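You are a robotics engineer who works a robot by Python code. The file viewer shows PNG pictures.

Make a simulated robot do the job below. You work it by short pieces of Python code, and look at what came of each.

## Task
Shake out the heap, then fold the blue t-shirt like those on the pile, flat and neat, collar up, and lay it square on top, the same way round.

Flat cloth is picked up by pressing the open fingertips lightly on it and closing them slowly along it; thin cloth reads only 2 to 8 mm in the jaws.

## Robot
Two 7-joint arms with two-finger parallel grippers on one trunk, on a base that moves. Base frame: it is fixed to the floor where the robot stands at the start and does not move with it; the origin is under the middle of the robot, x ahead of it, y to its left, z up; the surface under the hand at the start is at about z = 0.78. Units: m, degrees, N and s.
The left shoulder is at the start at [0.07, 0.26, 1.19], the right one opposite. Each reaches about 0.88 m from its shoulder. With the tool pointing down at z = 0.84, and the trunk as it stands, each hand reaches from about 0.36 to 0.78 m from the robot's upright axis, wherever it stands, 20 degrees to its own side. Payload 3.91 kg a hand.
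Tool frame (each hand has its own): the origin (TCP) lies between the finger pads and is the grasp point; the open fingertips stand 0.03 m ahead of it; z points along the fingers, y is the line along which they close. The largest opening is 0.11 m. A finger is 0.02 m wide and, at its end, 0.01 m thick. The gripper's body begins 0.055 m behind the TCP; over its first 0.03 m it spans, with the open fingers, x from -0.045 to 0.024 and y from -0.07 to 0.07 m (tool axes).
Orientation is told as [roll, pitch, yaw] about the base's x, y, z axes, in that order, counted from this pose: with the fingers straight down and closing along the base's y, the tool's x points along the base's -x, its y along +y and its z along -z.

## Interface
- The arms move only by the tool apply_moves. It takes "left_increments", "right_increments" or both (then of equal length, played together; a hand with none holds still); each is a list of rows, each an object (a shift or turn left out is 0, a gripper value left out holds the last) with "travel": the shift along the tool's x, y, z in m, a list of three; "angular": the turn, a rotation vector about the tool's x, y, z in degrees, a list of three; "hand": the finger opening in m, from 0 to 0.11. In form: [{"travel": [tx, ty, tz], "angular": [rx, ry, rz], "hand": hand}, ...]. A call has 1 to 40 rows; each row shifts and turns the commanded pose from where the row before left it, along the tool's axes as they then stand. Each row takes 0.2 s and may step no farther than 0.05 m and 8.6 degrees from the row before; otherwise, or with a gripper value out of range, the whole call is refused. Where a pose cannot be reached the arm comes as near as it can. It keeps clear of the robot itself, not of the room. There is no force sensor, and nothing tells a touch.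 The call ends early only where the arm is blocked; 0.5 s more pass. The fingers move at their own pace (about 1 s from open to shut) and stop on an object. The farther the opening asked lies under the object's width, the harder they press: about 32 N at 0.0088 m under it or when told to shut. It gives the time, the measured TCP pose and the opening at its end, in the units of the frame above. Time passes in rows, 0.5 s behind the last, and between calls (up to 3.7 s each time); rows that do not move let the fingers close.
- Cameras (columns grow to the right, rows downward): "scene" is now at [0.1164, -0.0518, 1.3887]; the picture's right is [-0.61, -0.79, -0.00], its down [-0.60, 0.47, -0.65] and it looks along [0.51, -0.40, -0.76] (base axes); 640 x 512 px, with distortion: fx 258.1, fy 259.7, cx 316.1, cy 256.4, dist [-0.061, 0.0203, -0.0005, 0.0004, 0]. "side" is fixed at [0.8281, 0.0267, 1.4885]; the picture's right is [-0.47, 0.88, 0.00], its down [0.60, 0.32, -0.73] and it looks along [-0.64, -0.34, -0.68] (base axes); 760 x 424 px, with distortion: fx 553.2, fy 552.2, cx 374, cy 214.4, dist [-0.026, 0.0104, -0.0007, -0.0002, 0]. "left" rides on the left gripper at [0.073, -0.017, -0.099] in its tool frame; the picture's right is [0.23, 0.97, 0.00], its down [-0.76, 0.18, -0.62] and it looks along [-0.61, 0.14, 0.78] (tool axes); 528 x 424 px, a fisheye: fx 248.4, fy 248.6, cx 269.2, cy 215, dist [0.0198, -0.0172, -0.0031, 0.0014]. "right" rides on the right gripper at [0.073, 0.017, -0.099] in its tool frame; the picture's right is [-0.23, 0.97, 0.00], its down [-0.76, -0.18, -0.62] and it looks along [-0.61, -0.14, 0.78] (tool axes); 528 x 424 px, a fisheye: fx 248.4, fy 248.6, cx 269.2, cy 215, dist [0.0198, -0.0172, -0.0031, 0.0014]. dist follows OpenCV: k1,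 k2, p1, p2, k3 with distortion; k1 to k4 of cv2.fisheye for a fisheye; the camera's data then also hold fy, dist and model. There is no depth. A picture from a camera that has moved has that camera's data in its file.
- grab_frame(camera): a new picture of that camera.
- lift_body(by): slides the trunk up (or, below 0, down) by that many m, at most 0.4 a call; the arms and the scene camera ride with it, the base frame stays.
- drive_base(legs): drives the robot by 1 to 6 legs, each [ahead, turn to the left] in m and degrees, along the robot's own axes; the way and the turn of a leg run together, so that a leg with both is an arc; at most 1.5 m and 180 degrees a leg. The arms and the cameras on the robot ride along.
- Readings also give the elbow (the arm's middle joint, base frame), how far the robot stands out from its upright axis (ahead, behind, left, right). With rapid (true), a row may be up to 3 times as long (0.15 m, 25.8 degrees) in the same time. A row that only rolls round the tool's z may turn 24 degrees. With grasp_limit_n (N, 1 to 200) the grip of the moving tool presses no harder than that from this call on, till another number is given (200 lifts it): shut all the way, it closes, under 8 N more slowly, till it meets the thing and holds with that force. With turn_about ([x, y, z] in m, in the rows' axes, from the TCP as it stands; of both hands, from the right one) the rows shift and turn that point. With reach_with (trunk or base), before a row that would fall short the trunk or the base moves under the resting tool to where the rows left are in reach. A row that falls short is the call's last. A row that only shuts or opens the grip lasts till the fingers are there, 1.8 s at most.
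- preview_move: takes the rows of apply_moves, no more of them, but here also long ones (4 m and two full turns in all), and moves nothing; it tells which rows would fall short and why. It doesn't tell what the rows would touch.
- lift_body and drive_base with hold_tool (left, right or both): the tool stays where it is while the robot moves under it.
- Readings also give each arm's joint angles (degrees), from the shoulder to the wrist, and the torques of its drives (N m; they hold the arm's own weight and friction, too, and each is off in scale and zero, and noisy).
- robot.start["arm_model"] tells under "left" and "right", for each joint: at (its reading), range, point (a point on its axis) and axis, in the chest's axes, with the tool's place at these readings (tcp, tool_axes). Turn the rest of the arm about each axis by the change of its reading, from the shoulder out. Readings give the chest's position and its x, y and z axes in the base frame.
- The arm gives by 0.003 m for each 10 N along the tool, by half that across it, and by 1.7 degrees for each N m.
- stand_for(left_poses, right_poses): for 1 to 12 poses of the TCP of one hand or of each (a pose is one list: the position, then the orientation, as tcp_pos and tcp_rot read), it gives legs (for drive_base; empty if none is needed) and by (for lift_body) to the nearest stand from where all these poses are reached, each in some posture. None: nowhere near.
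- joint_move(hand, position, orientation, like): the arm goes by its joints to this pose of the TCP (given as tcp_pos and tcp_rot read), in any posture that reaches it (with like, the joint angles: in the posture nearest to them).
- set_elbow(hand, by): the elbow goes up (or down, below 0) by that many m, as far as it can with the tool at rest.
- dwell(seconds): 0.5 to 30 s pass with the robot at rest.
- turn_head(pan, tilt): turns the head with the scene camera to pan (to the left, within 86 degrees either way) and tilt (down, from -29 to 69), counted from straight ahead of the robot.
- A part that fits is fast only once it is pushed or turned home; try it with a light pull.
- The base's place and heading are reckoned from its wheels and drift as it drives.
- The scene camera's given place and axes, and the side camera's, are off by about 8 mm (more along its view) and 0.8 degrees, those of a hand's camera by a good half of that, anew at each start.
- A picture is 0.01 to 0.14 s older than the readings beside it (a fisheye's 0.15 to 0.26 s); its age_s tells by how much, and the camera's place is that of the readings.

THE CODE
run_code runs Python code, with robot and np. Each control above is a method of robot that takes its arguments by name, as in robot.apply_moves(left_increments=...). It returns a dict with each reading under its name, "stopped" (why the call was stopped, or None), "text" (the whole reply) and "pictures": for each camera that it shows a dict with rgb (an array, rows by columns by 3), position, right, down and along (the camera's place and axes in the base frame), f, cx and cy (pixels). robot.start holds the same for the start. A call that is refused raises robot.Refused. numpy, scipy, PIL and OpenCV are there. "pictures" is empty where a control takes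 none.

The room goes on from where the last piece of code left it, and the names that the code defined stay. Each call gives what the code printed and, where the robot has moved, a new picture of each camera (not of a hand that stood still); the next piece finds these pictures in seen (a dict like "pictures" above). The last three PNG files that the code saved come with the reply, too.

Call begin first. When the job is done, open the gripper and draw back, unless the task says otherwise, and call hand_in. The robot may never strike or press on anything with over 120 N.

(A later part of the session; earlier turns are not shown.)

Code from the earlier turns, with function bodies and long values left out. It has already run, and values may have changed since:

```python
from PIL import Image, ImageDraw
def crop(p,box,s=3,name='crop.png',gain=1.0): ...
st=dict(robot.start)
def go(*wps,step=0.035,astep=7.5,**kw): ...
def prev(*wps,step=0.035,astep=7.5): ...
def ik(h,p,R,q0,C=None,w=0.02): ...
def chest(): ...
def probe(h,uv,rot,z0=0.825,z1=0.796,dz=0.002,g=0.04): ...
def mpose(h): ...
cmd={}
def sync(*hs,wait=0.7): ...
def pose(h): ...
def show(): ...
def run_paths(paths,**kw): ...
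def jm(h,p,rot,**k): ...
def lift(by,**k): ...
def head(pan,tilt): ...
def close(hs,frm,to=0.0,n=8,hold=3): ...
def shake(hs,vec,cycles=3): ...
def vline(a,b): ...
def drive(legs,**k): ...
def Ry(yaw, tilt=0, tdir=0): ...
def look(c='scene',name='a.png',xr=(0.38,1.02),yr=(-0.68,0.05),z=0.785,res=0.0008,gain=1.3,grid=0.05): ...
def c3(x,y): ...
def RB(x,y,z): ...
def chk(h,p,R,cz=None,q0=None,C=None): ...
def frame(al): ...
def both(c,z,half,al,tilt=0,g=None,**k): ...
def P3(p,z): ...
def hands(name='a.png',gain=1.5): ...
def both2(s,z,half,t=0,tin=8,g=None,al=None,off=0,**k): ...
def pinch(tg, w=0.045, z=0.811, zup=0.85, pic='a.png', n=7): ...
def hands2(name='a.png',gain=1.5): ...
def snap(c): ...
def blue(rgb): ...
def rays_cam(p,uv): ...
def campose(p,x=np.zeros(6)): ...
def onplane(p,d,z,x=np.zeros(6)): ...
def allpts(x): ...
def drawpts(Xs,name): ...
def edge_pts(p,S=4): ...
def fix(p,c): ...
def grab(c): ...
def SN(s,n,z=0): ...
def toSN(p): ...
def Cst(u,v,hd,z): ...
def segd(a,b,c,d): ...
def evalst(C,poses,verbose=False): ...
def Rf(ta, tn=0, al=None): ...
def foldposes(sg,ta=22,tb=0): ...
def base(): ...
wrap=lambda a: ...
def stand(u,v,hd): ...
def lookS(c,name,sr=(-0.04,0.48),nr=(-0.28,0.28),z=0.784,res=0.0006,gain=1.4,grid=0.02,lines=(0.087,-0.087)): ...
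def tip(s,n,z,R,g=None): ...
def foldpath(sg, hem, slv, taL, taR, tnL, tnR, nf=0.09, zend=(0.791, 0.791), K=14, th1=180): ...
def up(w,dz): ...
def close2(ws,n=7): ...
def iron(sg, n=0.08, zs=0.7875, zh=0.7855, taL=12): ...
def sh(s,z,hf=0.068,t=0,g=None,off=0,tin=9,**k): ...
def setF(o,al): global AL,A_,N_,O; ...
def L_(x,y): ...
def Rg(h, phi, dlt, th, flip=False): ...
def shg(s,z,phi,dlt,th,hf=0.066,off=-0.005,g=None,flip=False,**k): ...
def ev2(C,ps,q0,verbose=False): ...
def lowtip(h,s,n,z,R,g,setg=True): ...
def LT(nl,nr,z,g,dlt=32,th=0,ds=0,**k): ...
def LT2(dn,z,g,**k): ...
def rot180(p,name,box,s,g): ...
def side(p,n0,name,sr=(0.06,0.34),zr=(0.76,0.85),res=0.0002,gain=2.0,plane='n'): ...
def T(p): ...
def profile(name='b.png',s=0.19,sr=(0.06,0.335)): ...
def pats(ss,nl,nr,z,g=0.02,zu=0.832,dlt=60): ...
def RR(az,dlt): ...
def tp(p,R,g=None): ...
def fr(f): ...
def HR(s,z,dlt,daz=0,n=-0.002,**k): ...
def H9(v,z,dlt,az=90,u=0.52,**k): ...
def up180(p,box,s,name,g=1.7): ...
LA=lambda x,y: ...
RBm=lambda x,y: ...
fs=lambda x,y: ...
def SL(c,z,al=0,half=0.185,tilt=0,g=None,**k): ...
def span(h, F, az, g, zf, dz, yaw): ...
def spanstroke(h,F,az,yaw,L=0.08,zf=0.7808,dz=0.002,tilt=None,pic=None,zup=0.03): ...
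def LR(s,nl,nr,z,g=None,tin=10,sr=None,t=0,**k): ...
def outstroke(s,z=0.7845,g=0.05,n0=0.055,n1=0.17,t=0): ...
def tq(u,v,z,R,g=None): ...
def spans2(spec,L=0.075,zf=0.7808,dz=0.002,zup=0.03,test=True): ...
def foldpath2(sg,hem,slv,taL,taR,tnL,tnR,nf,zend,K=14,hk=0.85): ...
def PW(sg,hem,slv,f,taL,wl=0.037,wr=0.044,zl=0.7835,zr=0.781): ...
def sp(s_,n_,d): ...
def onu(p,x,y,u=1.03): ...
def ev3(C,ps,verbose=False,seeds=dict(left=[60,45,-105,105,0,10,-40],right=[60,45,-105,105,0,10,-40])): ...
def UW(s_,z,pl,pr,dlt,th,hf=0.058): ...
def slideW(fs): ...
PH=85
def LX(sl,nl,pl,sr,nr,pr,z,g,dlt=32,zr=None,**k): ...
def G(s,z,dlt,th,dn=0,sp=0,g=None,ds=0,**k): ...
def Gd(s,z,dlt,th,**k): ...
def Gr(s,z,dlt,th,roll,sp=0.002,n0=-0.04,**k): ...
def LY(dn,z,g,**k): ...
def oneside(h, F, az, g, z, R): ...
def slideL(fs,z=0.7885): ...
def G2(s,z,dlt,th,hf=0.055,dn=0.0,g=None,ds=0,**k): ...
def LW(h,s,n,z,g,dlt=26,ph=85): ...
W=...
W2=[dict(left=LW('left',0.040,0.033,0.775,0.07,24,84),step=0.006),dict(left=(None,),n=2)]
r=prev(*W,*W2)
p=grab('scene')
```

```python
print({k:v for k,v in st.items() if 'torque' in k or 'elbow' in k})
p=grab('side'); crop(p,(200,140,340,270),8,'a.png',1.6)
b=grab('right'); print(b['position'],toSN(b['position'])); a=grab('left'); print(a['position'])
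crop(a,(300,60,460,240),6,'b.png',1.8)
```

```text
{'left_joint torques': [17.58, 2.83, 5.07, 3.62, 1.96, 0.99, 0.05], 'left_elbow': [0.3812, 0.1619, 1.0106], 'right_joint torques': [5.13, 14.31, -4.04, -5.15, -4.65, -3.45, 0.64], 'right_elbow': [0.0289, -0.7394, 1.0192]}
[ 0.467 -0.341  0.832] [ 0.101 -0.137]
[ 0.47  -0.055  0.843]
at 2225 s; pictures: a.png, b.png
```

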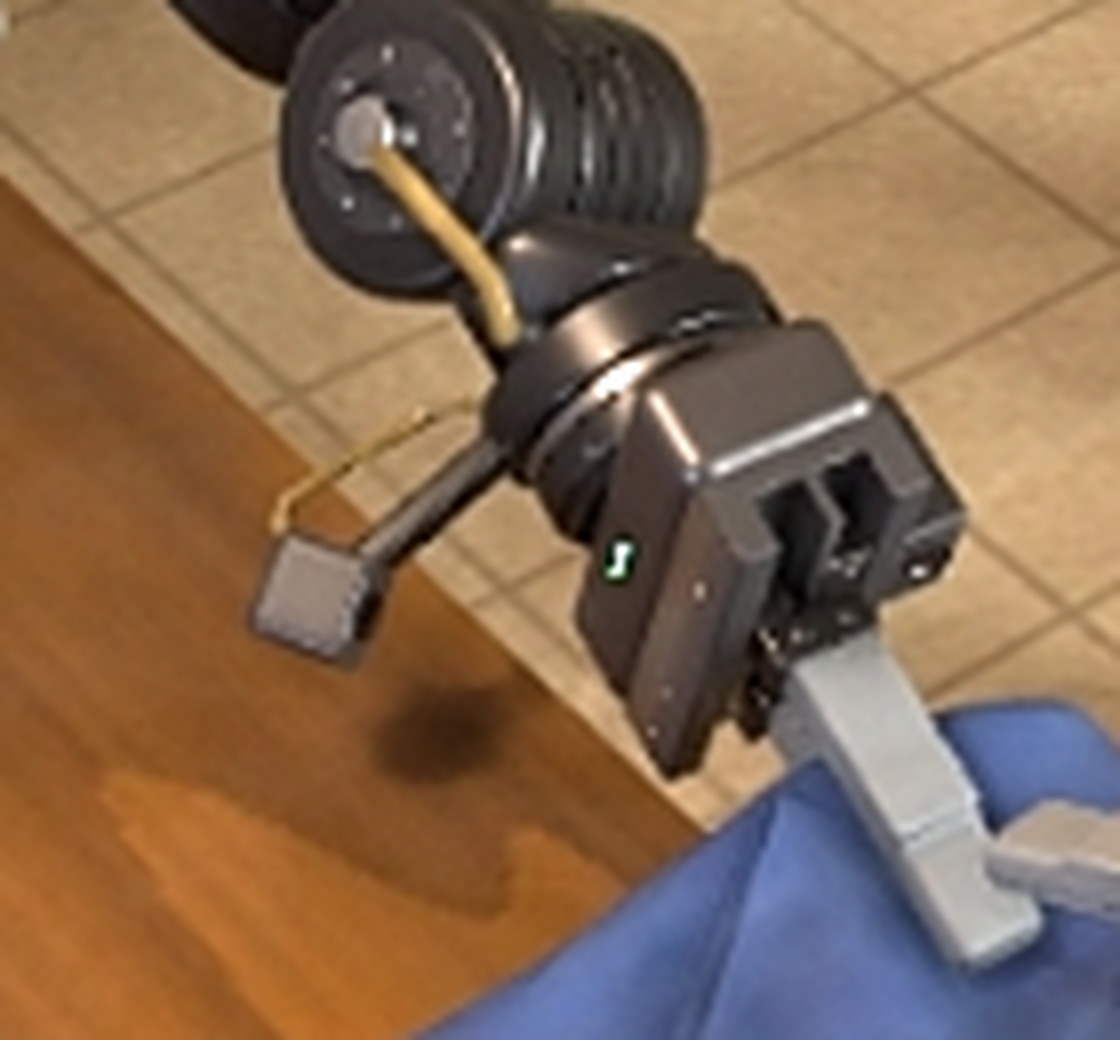

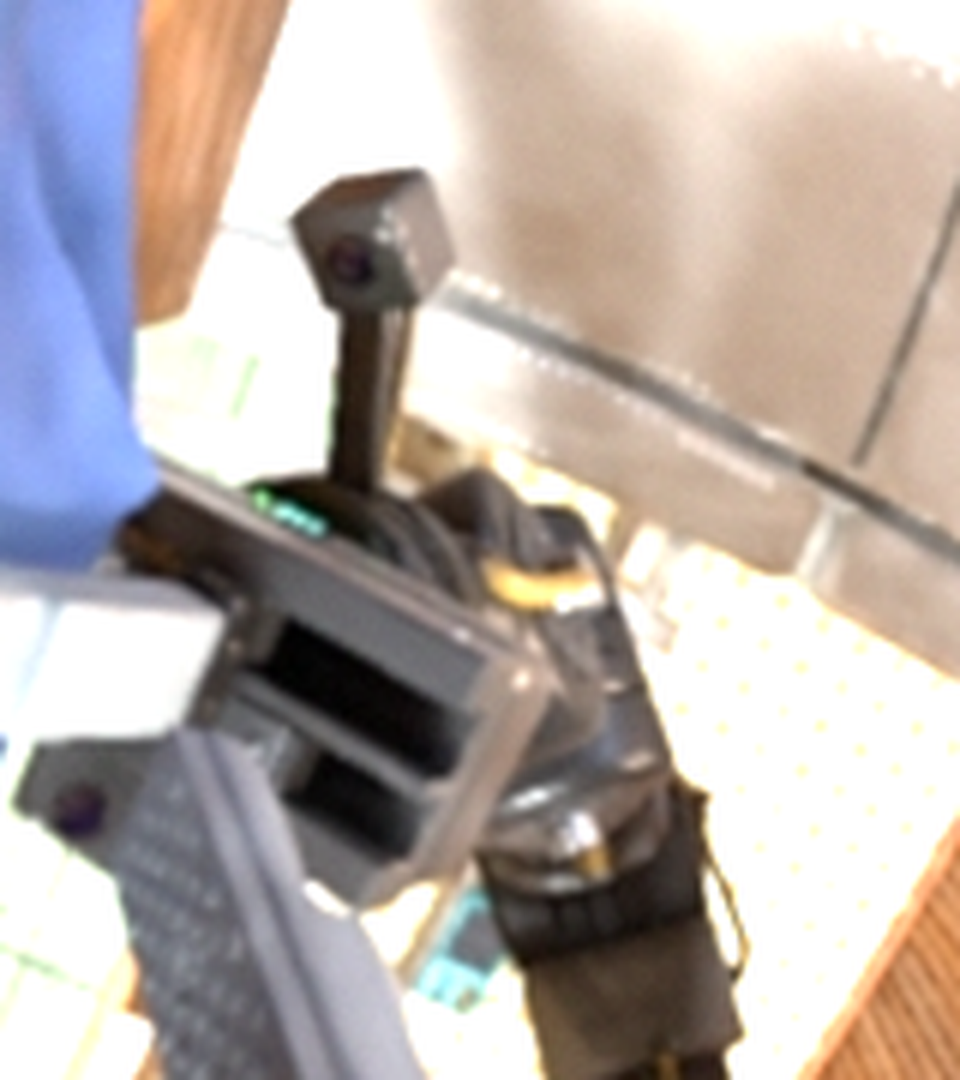

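```python
W=[dict(right=tip(0.032,-0.022,0.788,Rg('right',83,23,0)),left=LW('left',0.032,0.033,0.779,0.07,24,83),step=0.003),dict(left=(None,),n=3)]
r=prev(*W); assert 'short' not in r['text']
go(*W); show(); print({k:v for k,v in st.items() if 'torque' in k})
crop(grab('left'),(120,20,420,260),3.8,'b.png',2.0); crop(grab('right'),(120,20,420,280),3.8,'a.png',2.2)
p=grab('scene'); crop(p,(250,260,390,350),8.5,'c.png',1.4)
```

```text
every row is in reach
  off left [ 0.001 -0.005  0.002] 0.5
left [ 0.396 -0.164  0.825] [  66.     0.4 -173. ] err [ 1.2 -4.8  1.9] w 0.0702 q [ 45  40 -91 110 -11  -3 -46] elb [0.3  0.29 1.01]
right [ 0.395 -0.251  0.801] [-67.1   0.3 173.2] err [0.9 3.6 1.4] w 0.0051 q [ 42  43 -90 106 -11   5 -50] elb [ 0.27 -0.68  1.01]
t 2227.5 chest [ 0.003 -0.188  1.228]
{'left_joint torques': [16.18, 4.48, 5.11, 3.76, 1.93, 1.0, 0.02], 'right_joint torques': [18.83, 3.91, 7.33, 3.21, 1.7, 1.01, -0.05]}
at 2228 s; pictures: scene, right, left, side, b.png, a.png, c.png
```

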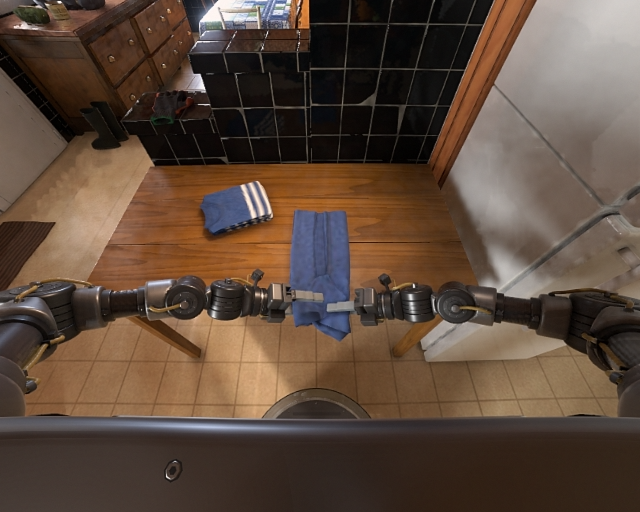

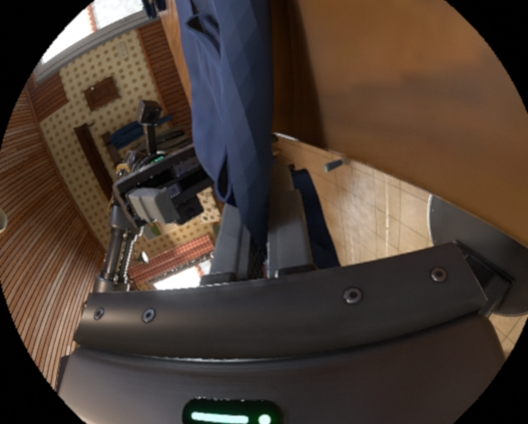

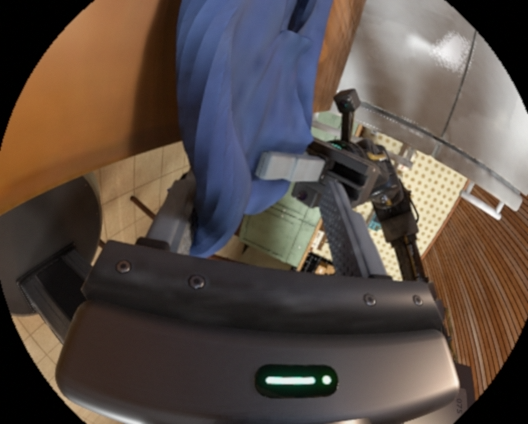

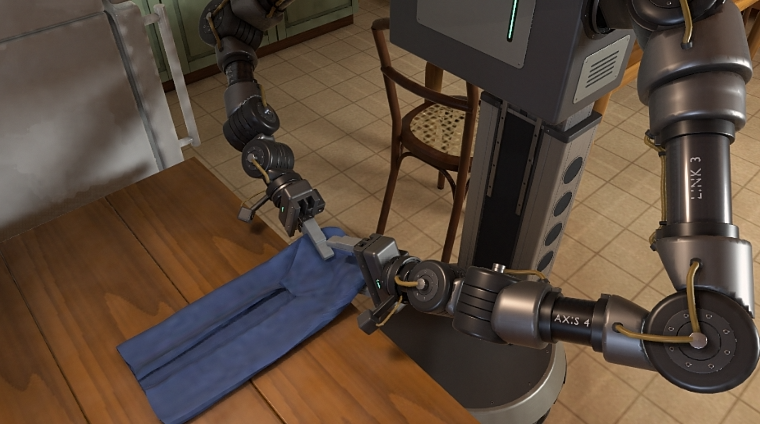

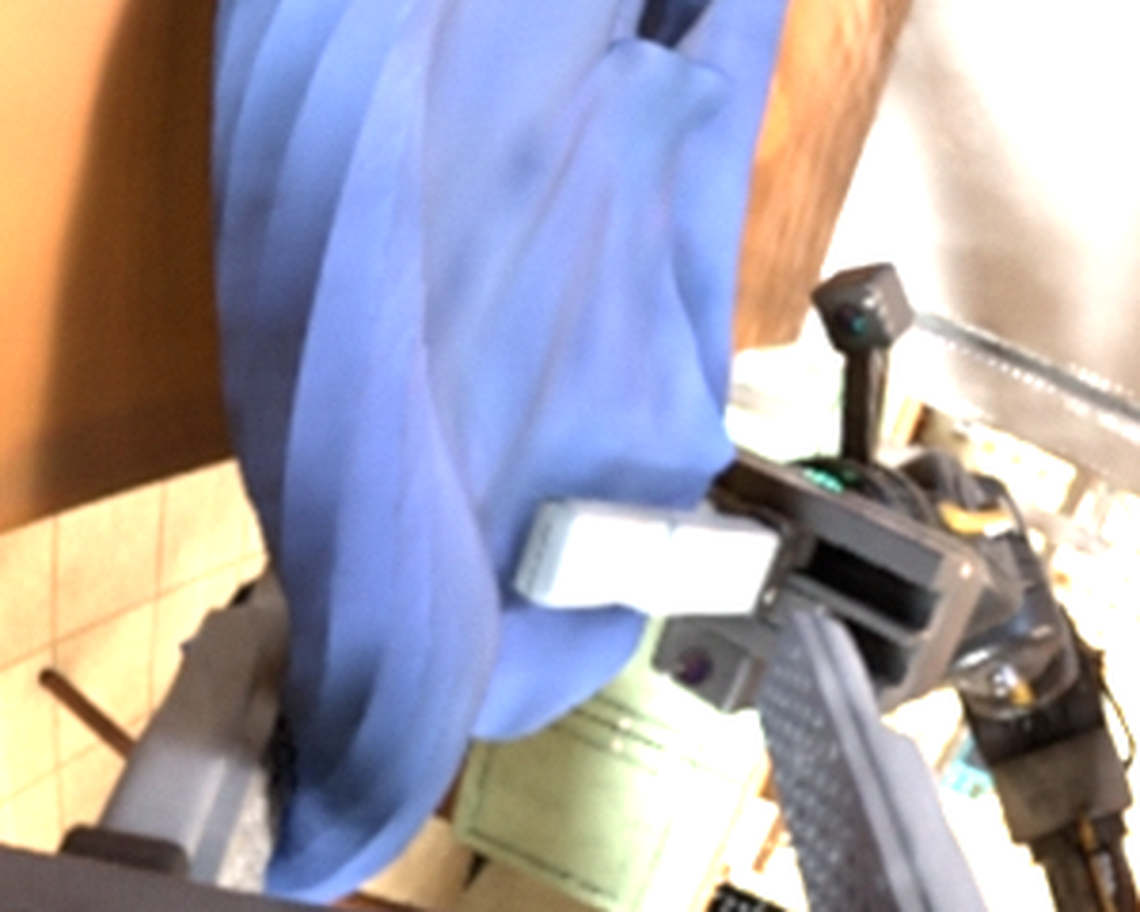

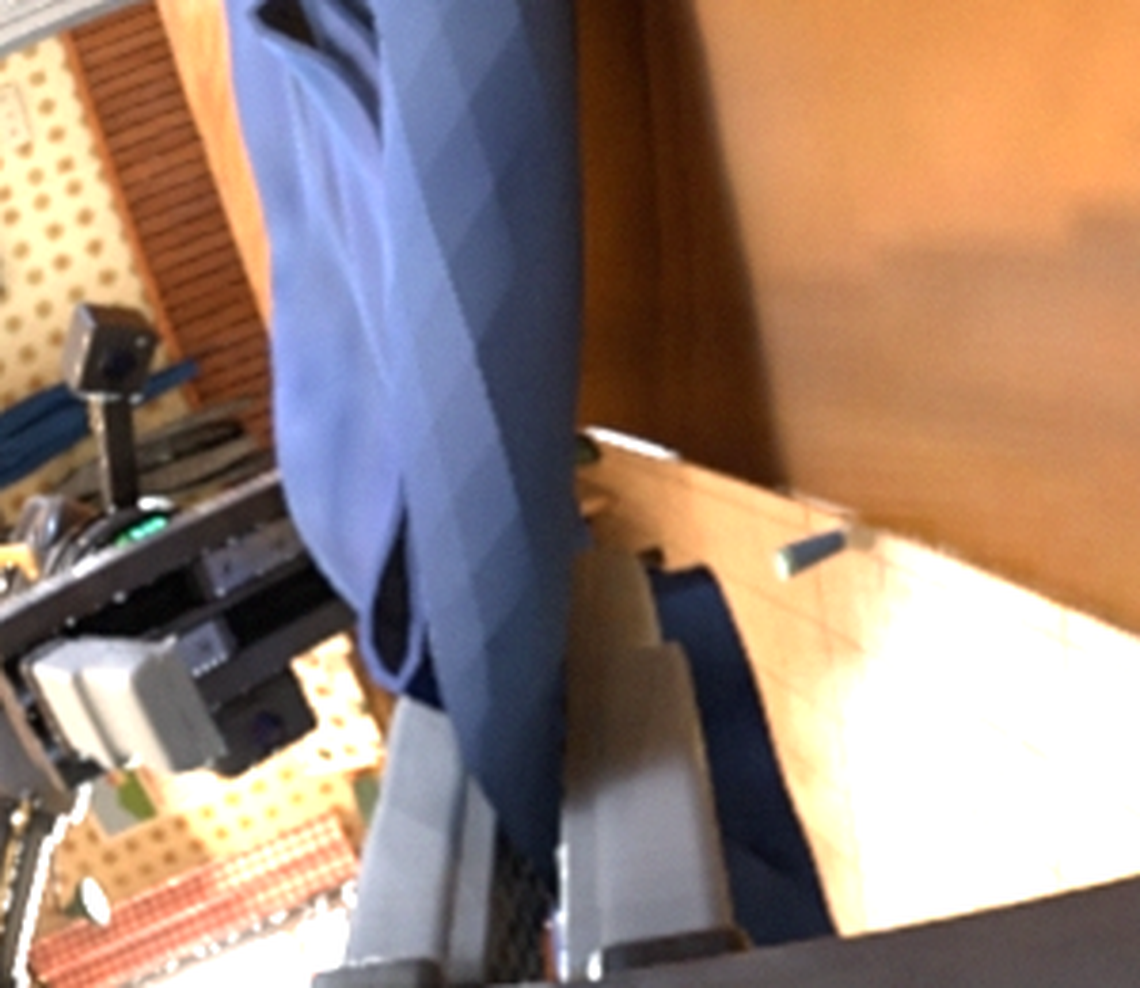

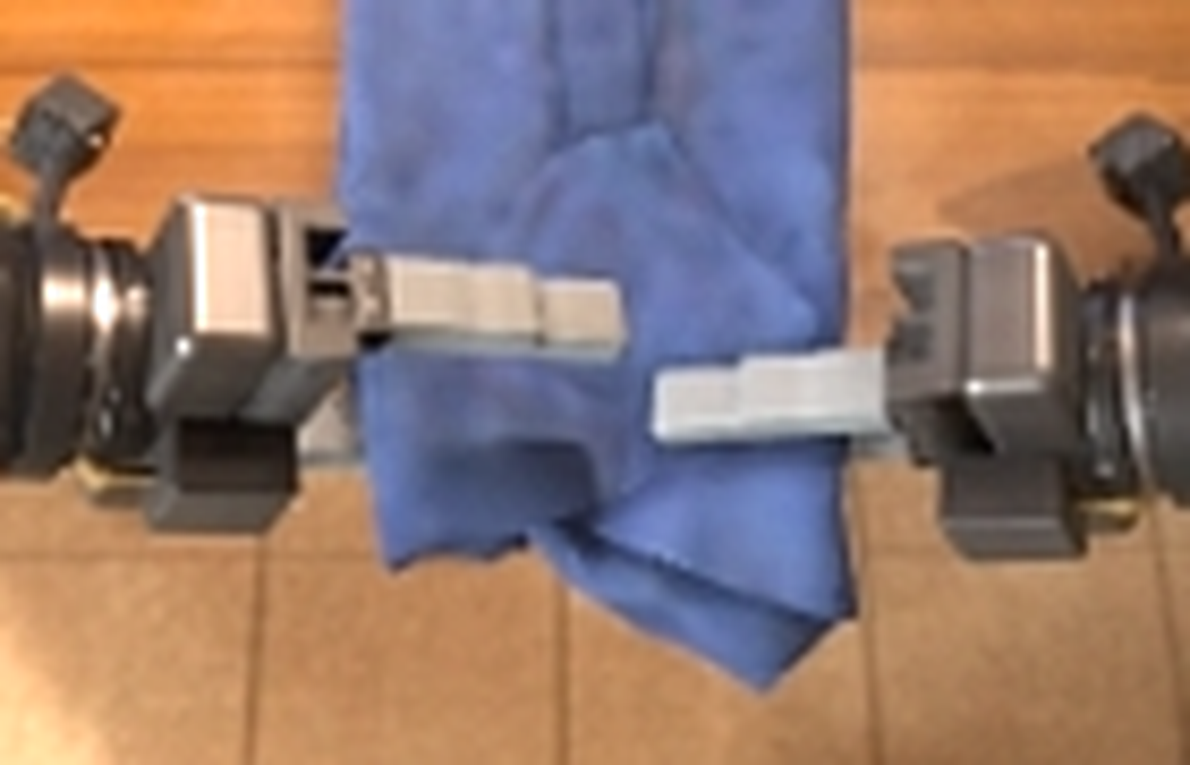

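```python
import inspect, linecache
show()
a=grab('left');b=grab('right')
Image.fromarray(np.hstack([np.clip(a['rgb']*1.5,0,255),np.clip(b['rgb']*1.5,0,255)]).astype(np.uint8)).resize((1584,636),Image.LANCZOS).save('a.png')
p=grab('scene'); crop(p,(170,180,470,480),3,'b.png',1.4)
p=grab('side'); Image.fromarray(p['rgb']).resize((1520,848),Image.LANCZOS).save('c.png')
```

```text
left [ 0.396 -0.164  0.825] [  66.     0.4 -173. ] err [ 1.2 -4.8  1.9] w 0.0702 q [ 45  40 -91 110 -11  -3 -46] elb [0.3  0.29 1.01]
right [ 0.395 -0.251  0.801] [-67.1   0.3 173.2] err [0.9 3.6 1.4] w 0.0051 q [ 42  43 -90 106 -11   5 -50] elb [ 0.27 -0.68  1.01]
t 2227.5 chest [ 0.003 -0.188  1.228]
at 2228 s; pictures: a.png, b.png, c.png
```

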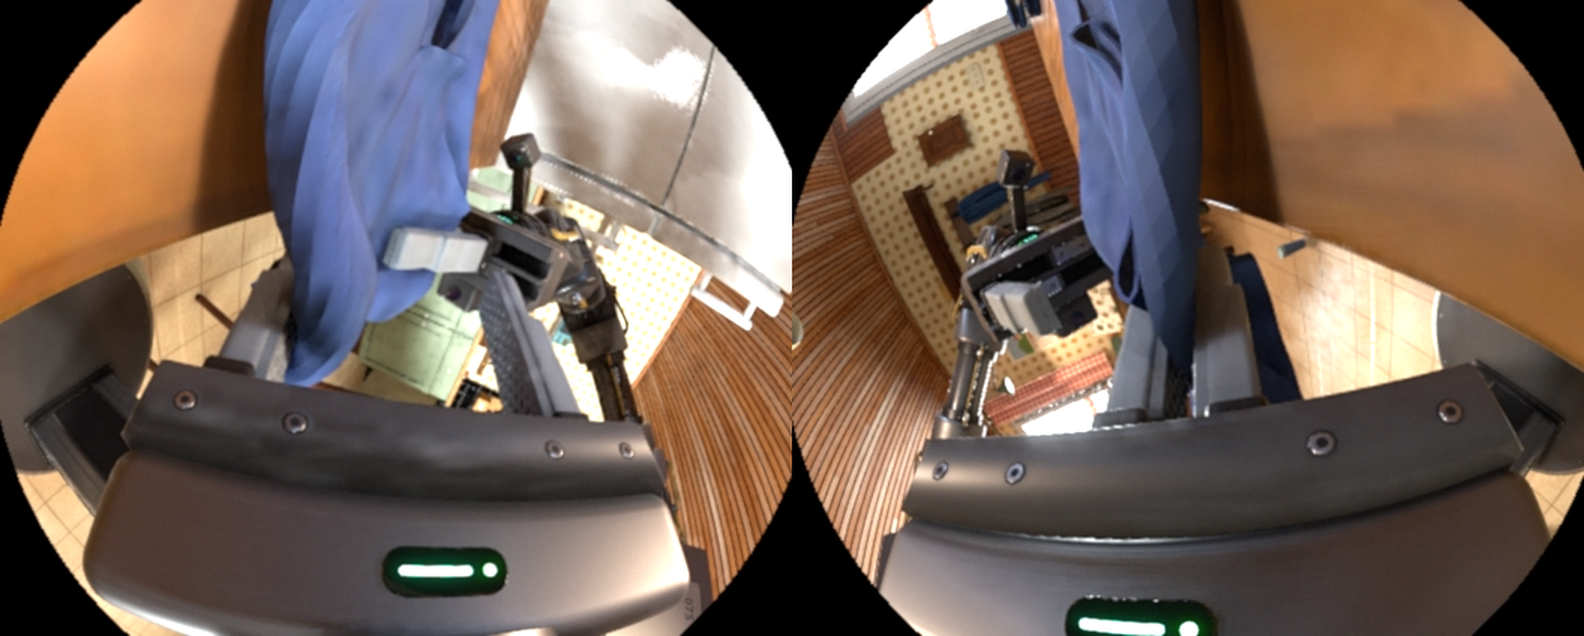

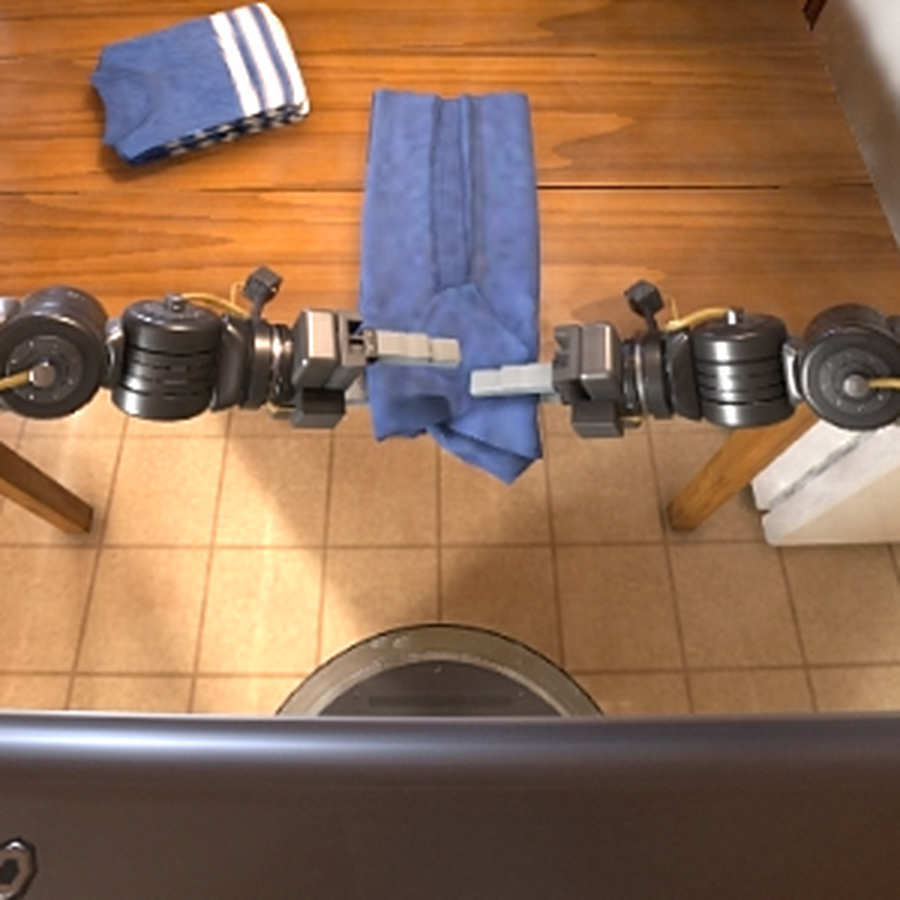

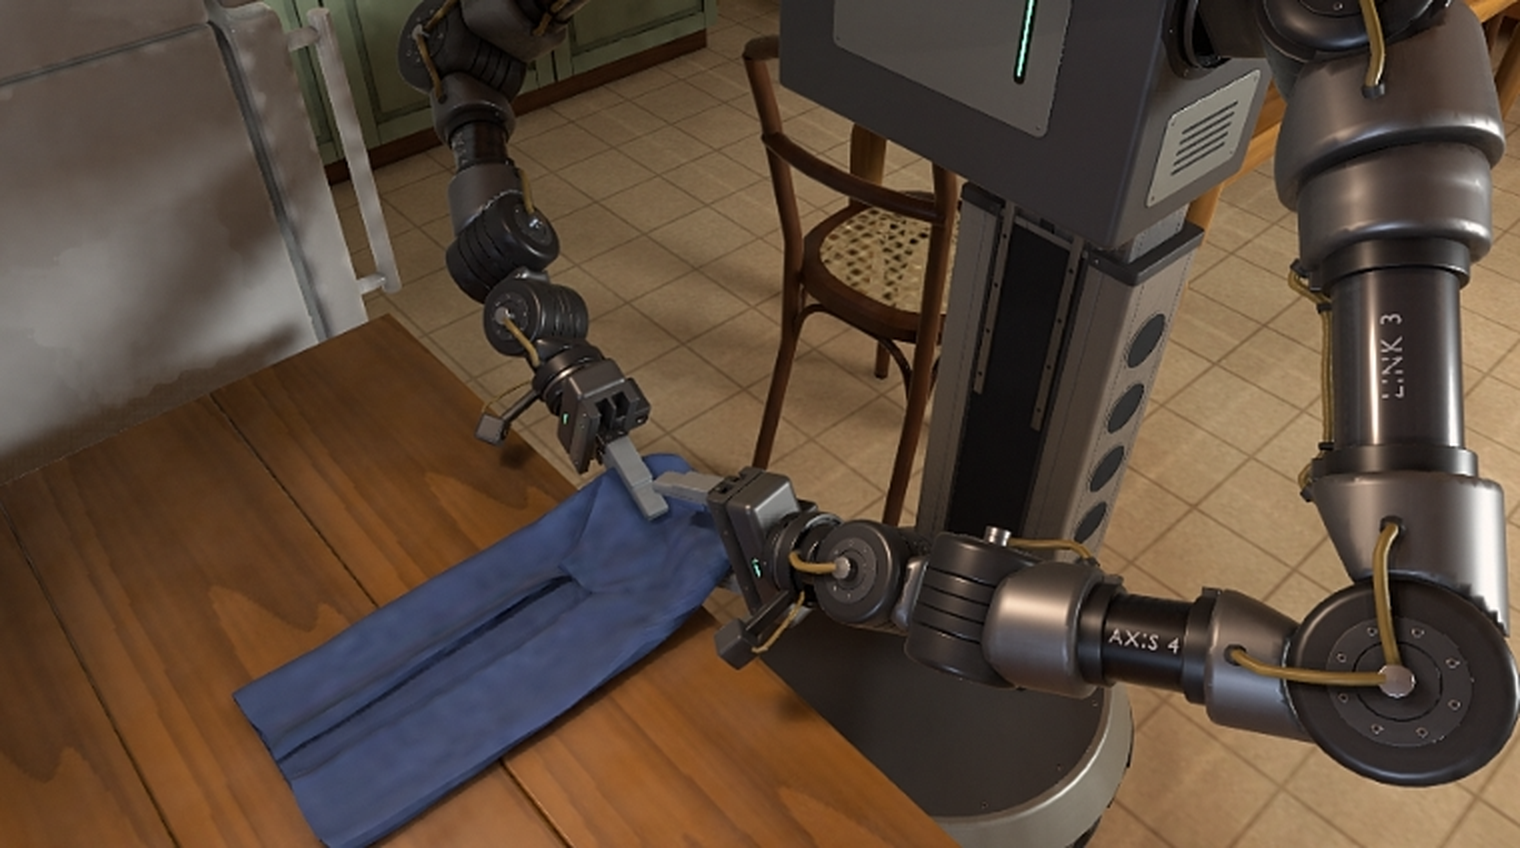

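```python
p=grab('scene'); crop(p,(275,270,365,350),10,'b.png',1.5)
a=grab('left'); crop(a,(140,0,400,280),4,'a.png',1.6)
b=grab('right'); crop(b,(140,0,400,280),4,'c.png',2.0)
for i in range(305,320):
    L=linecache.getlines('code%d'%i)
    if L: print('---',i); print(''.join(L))
```

```text
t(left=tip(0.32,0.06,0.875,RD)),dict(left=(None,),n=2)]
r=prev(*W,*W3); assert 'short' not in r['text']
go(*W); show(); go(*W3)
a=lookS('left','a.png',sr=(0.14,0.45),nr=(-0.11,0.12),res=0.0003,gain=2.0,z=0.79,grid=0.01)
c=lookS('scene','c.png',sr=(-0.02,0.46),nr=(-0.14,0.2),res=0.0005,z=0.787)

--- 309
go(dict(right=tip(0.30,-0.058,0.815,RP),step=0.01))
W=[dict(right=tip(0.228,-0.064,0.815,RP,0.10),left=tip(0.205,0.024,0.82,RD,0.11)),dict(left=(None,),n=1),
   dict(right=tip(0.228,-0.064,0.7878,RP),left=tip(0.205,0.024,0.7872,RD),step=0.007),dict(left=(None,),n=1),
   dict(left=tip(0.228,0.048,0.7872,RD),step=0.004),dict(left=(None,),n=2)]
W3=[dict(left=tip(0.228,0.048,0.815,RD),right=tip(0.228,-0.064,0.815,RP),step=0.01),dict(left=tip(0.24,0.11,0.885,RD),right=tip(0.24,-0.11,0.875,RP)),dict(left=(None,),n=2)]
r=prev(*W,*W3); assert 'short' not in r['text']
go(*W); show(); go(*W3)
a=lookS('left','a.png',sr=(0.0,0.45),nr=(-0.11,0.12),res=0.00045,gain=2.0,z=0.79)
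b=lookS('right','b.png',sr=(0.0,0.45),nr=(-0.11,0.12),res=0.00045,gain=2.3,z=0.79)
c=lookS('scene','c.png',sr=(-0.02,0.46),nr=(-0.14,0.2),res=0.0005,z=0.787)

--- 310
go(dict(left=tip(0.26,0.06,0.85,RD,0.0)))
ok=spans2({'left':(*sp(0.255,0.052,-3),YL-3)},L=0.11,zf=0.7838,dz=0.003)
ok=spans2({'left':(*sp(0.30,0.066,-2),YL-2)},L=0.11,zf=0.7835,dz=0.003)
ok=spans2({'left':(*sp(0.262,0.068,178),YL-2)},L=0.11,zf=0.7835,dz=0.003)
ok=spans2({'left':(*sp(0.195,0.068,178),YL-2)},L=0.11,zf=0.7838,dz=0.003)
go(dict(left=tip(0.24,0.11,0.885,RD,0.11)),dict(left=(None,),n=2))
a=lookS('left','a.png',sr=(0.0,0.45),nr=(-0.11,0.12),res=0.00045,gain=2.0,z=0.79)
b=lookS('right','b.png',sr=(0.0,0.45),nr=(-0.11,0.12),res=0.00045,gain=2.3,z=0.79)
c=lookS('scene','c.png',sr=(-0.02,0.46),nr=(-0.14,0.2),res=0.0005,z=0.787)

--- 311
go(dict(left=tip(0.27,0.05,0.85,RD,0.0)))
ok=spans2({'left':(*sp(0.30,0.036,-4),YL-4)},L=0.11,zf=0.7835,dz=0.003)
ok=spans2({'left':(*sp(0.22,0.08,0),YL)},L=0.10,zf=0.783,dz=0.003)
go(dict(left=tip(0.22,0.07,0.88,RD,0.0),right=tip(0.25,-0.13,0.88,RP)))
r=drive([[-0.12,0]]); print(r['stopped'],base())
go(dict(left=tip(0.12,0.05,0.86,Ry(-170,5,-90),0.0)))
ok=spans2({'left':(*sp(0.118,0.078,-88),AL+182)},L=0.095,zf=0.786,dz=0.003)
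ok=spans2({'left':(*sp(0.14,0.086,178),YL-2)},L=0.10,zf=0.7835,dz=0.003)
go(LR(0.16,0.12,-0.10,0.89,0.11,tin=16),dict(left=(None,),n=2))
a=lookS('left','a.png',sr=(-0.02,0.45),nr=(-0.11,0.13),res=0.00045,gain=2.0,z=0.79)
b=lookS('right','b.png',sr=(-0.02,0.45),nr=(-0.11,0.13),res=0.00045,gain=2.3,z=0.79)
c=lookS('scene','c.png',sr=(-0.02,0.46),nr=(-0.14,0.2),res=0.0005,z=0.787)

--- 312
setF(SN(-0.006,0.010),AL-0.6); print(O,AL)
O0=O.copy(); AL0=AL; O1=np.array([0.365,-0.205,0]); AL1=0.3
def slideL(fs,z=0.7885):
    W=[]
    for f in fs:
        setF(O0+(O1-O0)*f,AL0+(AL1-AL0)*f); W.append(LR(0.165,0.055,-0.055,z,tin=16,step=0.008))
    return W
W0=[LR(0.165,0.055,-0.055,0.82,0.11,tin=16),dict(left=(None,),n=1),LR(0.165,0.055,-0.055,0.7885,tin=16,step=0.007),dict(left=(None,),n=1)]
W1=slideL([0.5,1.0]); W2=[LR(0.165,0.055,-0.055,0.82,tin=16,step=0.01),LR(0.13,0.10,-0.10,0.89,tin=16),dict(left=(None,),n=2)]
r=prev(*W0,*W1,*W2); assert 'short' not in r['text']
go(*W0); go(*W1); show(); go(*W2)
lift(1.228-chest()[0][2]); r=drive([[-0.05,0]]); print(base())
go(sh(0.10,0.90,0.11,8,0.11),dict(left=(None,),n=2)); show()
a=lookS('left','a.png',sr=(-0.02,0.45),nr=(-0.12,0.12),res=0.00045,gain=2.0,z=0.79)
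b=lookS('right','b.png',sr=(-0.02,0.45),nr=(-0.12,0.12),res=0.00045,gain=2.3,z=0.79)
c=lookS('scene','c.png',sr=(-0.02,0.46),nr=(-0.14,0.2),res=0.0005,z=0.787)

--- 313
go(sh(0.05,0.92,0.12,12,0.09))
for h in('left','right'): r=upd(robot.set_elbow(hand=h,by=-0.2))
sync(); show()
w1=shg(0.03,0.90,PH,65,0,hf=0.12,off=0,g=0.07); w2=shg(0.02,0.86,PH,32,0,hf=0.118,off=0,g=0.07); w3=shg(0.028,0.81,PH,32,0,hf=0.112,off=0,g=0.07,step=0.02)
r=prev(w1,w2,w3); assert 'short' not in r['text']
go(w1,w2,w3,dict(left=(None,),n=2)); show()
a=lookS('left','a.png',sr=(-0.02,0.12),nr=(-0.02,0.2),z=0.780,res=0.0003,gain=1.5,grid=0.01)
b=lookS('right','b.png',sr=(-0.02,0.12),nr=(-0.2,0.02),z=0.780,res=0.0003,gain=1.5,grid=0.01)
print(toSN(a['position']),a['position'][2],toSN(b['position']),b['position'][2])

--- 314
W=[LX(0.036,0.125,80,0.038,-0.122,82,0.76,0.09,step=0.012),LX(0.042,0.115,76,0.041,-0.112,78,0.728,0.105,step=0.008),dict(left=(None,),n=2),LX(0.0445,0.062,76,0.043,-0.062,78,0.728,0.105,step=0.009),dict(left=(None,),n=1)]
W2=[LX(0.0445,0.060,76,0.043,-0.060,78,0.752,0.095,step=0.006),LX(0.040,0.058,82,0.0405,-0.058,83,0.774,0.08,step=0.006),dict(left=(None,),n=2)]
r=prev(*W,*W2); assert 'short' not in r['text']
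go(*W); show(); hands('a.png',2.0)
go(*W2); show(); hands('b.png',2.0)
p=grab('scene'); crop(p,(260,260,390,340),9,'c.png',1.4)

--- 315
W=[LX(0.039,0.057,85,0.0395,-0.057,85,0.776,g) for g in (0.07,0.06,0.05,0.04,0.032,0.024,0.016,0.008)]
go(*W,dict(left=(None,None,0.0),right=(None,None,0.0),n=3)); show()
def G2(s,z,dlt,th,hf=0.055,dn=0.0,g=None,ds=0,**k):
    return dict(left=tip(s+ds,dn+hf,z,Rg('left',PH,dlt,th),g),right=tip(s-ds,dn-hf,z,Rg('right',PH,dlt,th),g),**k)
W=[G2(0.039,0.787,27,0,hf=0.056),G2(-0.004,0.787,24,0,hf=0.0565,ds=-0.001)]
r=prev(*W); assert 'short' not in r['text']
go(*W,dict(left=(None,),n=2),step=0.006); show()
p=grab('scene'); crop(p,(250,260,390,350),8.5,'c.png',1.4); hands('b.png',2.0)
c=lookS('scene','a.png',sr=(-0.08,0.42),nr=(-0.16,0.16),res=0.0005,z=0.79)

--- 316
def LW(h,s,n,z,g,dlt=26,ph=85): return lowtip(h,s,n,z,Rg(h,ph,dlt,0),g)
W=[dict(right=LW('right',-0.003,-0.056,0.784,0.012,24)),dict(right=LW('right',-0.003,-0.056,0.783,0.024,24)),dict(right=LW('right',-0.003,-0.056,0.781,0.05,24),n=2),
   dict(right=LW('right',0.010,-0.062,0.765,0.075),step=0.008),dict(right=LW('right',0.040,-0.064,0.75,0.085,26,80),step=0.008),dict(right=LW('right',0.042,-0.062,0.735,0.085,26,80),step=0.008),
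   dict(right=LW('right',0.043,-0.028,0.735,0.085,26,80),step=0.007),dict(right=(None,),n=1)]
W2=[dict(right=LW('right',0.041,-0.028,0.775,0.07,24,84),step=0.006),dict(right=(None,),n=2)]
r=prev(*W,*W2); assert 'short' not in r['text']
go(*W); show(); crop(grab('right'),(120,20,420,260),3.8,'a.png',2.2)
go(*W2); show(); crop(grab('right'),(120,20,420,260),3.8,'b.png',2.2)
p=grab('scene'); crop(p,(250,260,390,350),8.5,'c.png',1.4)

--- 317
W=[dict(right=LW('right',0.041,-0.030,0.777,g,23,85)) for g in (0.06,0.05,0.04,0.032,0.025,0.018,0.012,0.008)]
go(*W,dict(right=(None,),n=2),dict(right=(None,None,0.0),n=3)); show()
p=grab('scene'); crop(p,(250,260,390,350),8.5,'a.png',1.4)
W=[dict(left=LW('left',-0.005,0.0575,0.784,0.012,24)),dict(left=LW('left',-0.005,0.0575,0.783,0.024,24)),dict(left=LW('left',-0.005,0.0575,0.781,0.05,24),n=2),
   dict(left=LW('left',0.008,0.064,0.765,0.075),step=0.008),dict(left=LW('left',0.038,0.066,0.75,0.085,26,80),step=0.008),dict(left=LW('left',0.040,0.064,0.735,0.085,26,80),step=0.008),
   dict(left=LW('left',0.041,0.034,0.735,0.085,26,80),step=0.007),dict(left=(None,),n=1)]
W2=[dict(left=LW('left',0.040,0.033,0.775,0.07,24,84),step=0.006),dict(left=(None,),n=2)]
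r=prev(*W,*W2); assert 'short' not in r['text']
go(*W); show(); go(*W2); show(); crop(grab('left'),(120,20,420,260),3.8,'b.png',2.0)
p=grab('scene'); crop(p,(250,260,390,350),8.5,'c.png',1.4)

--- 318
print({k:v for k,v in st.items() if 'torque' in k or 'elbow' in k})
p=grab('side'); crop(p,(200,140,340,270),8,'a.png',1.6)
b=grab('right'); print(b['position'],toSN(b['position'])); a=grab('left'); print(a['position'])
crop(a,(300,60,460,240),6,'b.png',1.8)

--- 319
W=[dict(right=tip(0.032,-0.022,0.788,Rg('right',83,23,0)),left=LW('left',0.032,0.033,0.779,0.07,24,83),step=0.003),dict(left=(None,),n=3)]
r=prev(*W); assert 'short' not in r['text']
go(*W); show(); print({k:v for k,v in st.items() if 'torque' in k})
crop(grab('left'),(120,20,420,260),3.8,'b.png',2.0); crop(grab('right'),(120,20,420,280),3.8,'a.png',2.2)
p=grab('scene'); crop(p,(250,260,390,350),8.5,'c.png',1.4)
at 2228 s; pictures: b.png, a.png, c.png
```

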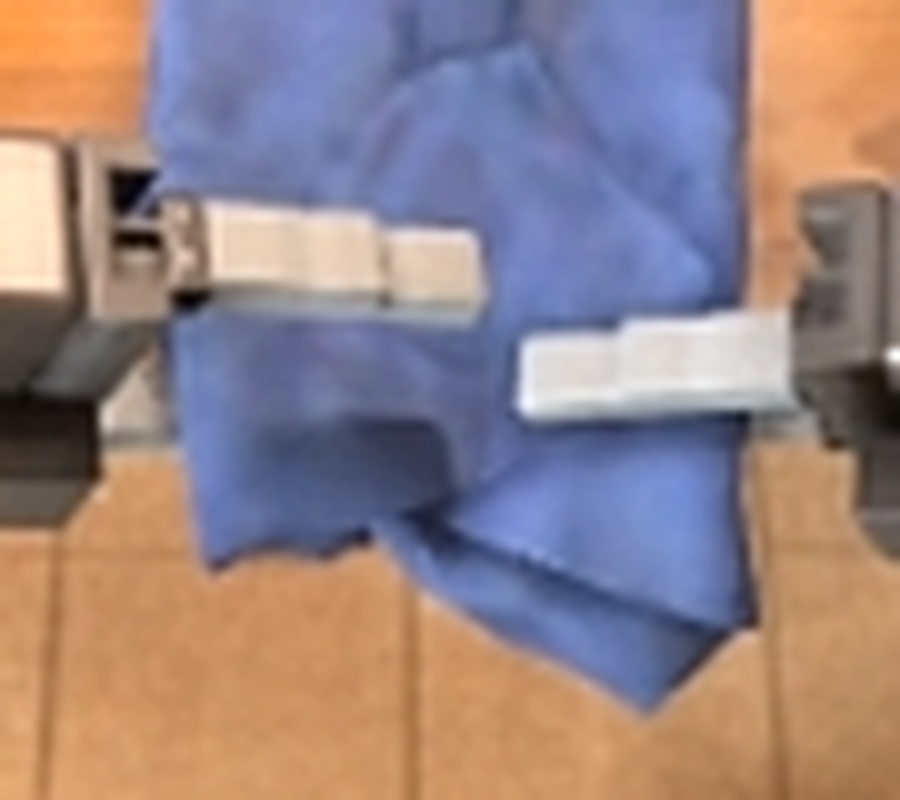

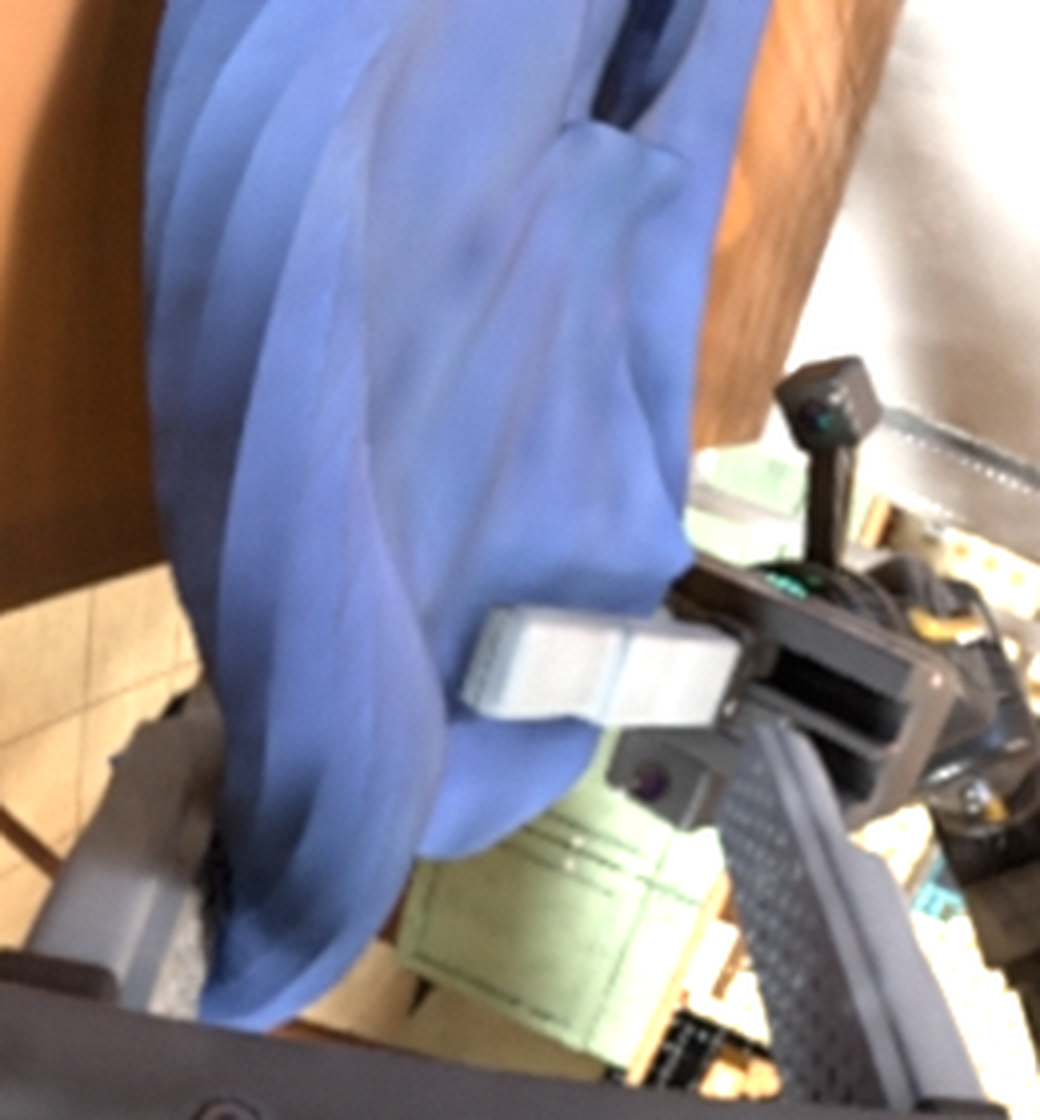

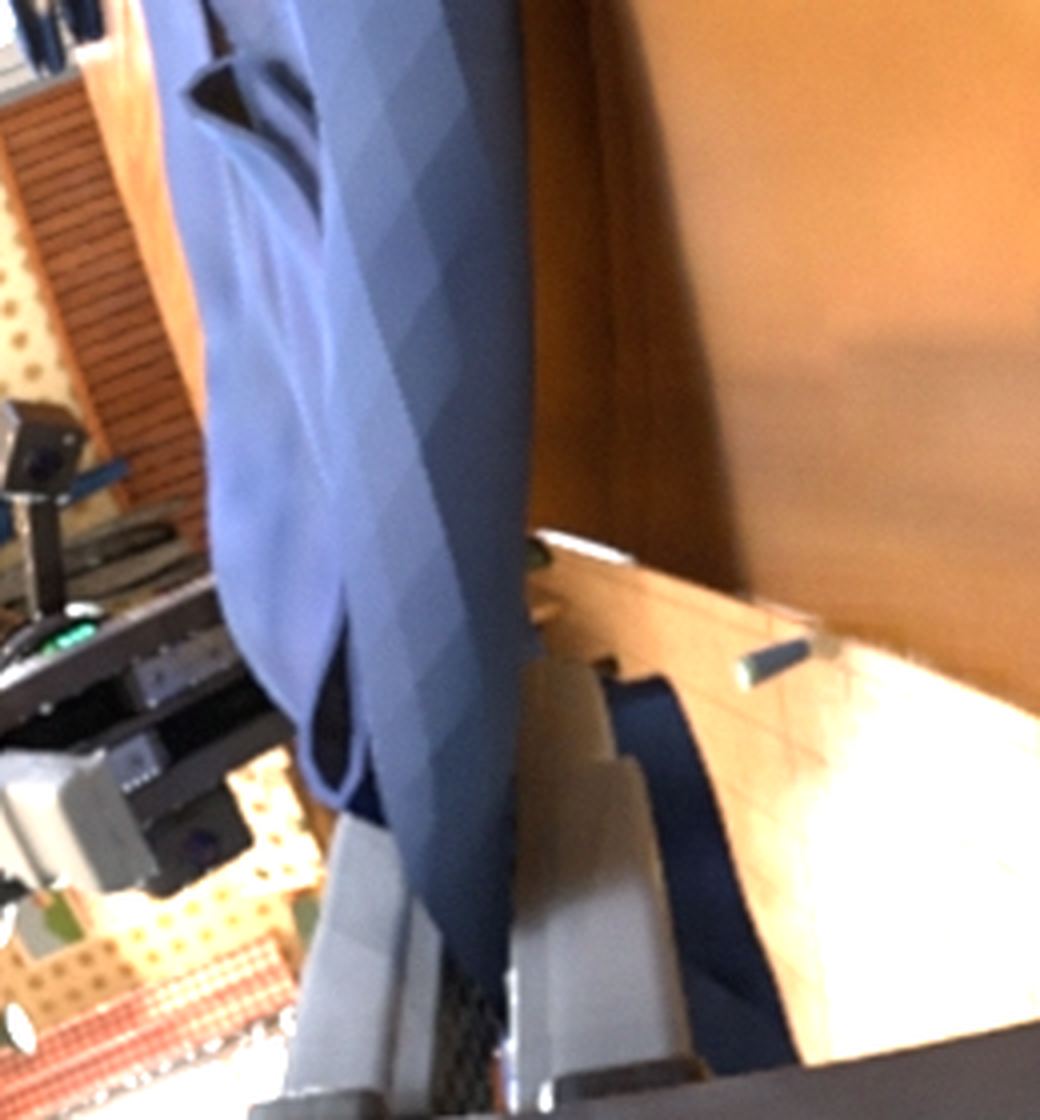

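```python
W=[dict(left=LW('left',0.032,0.033,0.783,g,23,83)) for g in (0.06,0.05,0.04,0.032,0.025,0.018,0.012,0.008)]
r=prev(*W); assert 'short' not in r['text']
go(*W,dict(left=(None,),n=2),dict(left=(None,None,0.0),n=3)); show()
p=grab('scene'); crop(p,(265,260,375,350),9,'b.png',1.5)
a=grab('left'); crop(a,(140,0,400,280),3.5,'a.png',1.6)
b=grab('right'); crop(b,(140,0,400,280),3.5,'c.png',2.0)
for h in ('left','right'):
    p,R=cmd[h][0],cmd[h][1]; print(h,toSN(p+R[:,2]*0.03),(p+R[:,2]*0.03)[2])
```

```text
every row is in reach
left [ 0.393 -0.15   0.8  ] [  67.3    0.2 -173.1] err [-0.1 -3.6  1.9] w 0.0085 q [ 42  41 -91 106  -9   2 -49] elb [0.28 0.29 1.  ]
right [ 0.395 -0.251  0.801] [-67.1   0.3 173.2] err [0.9 3.5 1. ] w 0.0051 q [ 42  43 -90 106 -11   5 -50] elb [ 0.27 -0.68  1.01]
t 2235.1 chest [ 0.003 -0.188  1.228]
left [0.032 0.031] 0.7866820194138098
right [ 0.032 -0.022] 0.788
at 2235 s; pictures: scene, left, side, b.png, a.png, c.png
```

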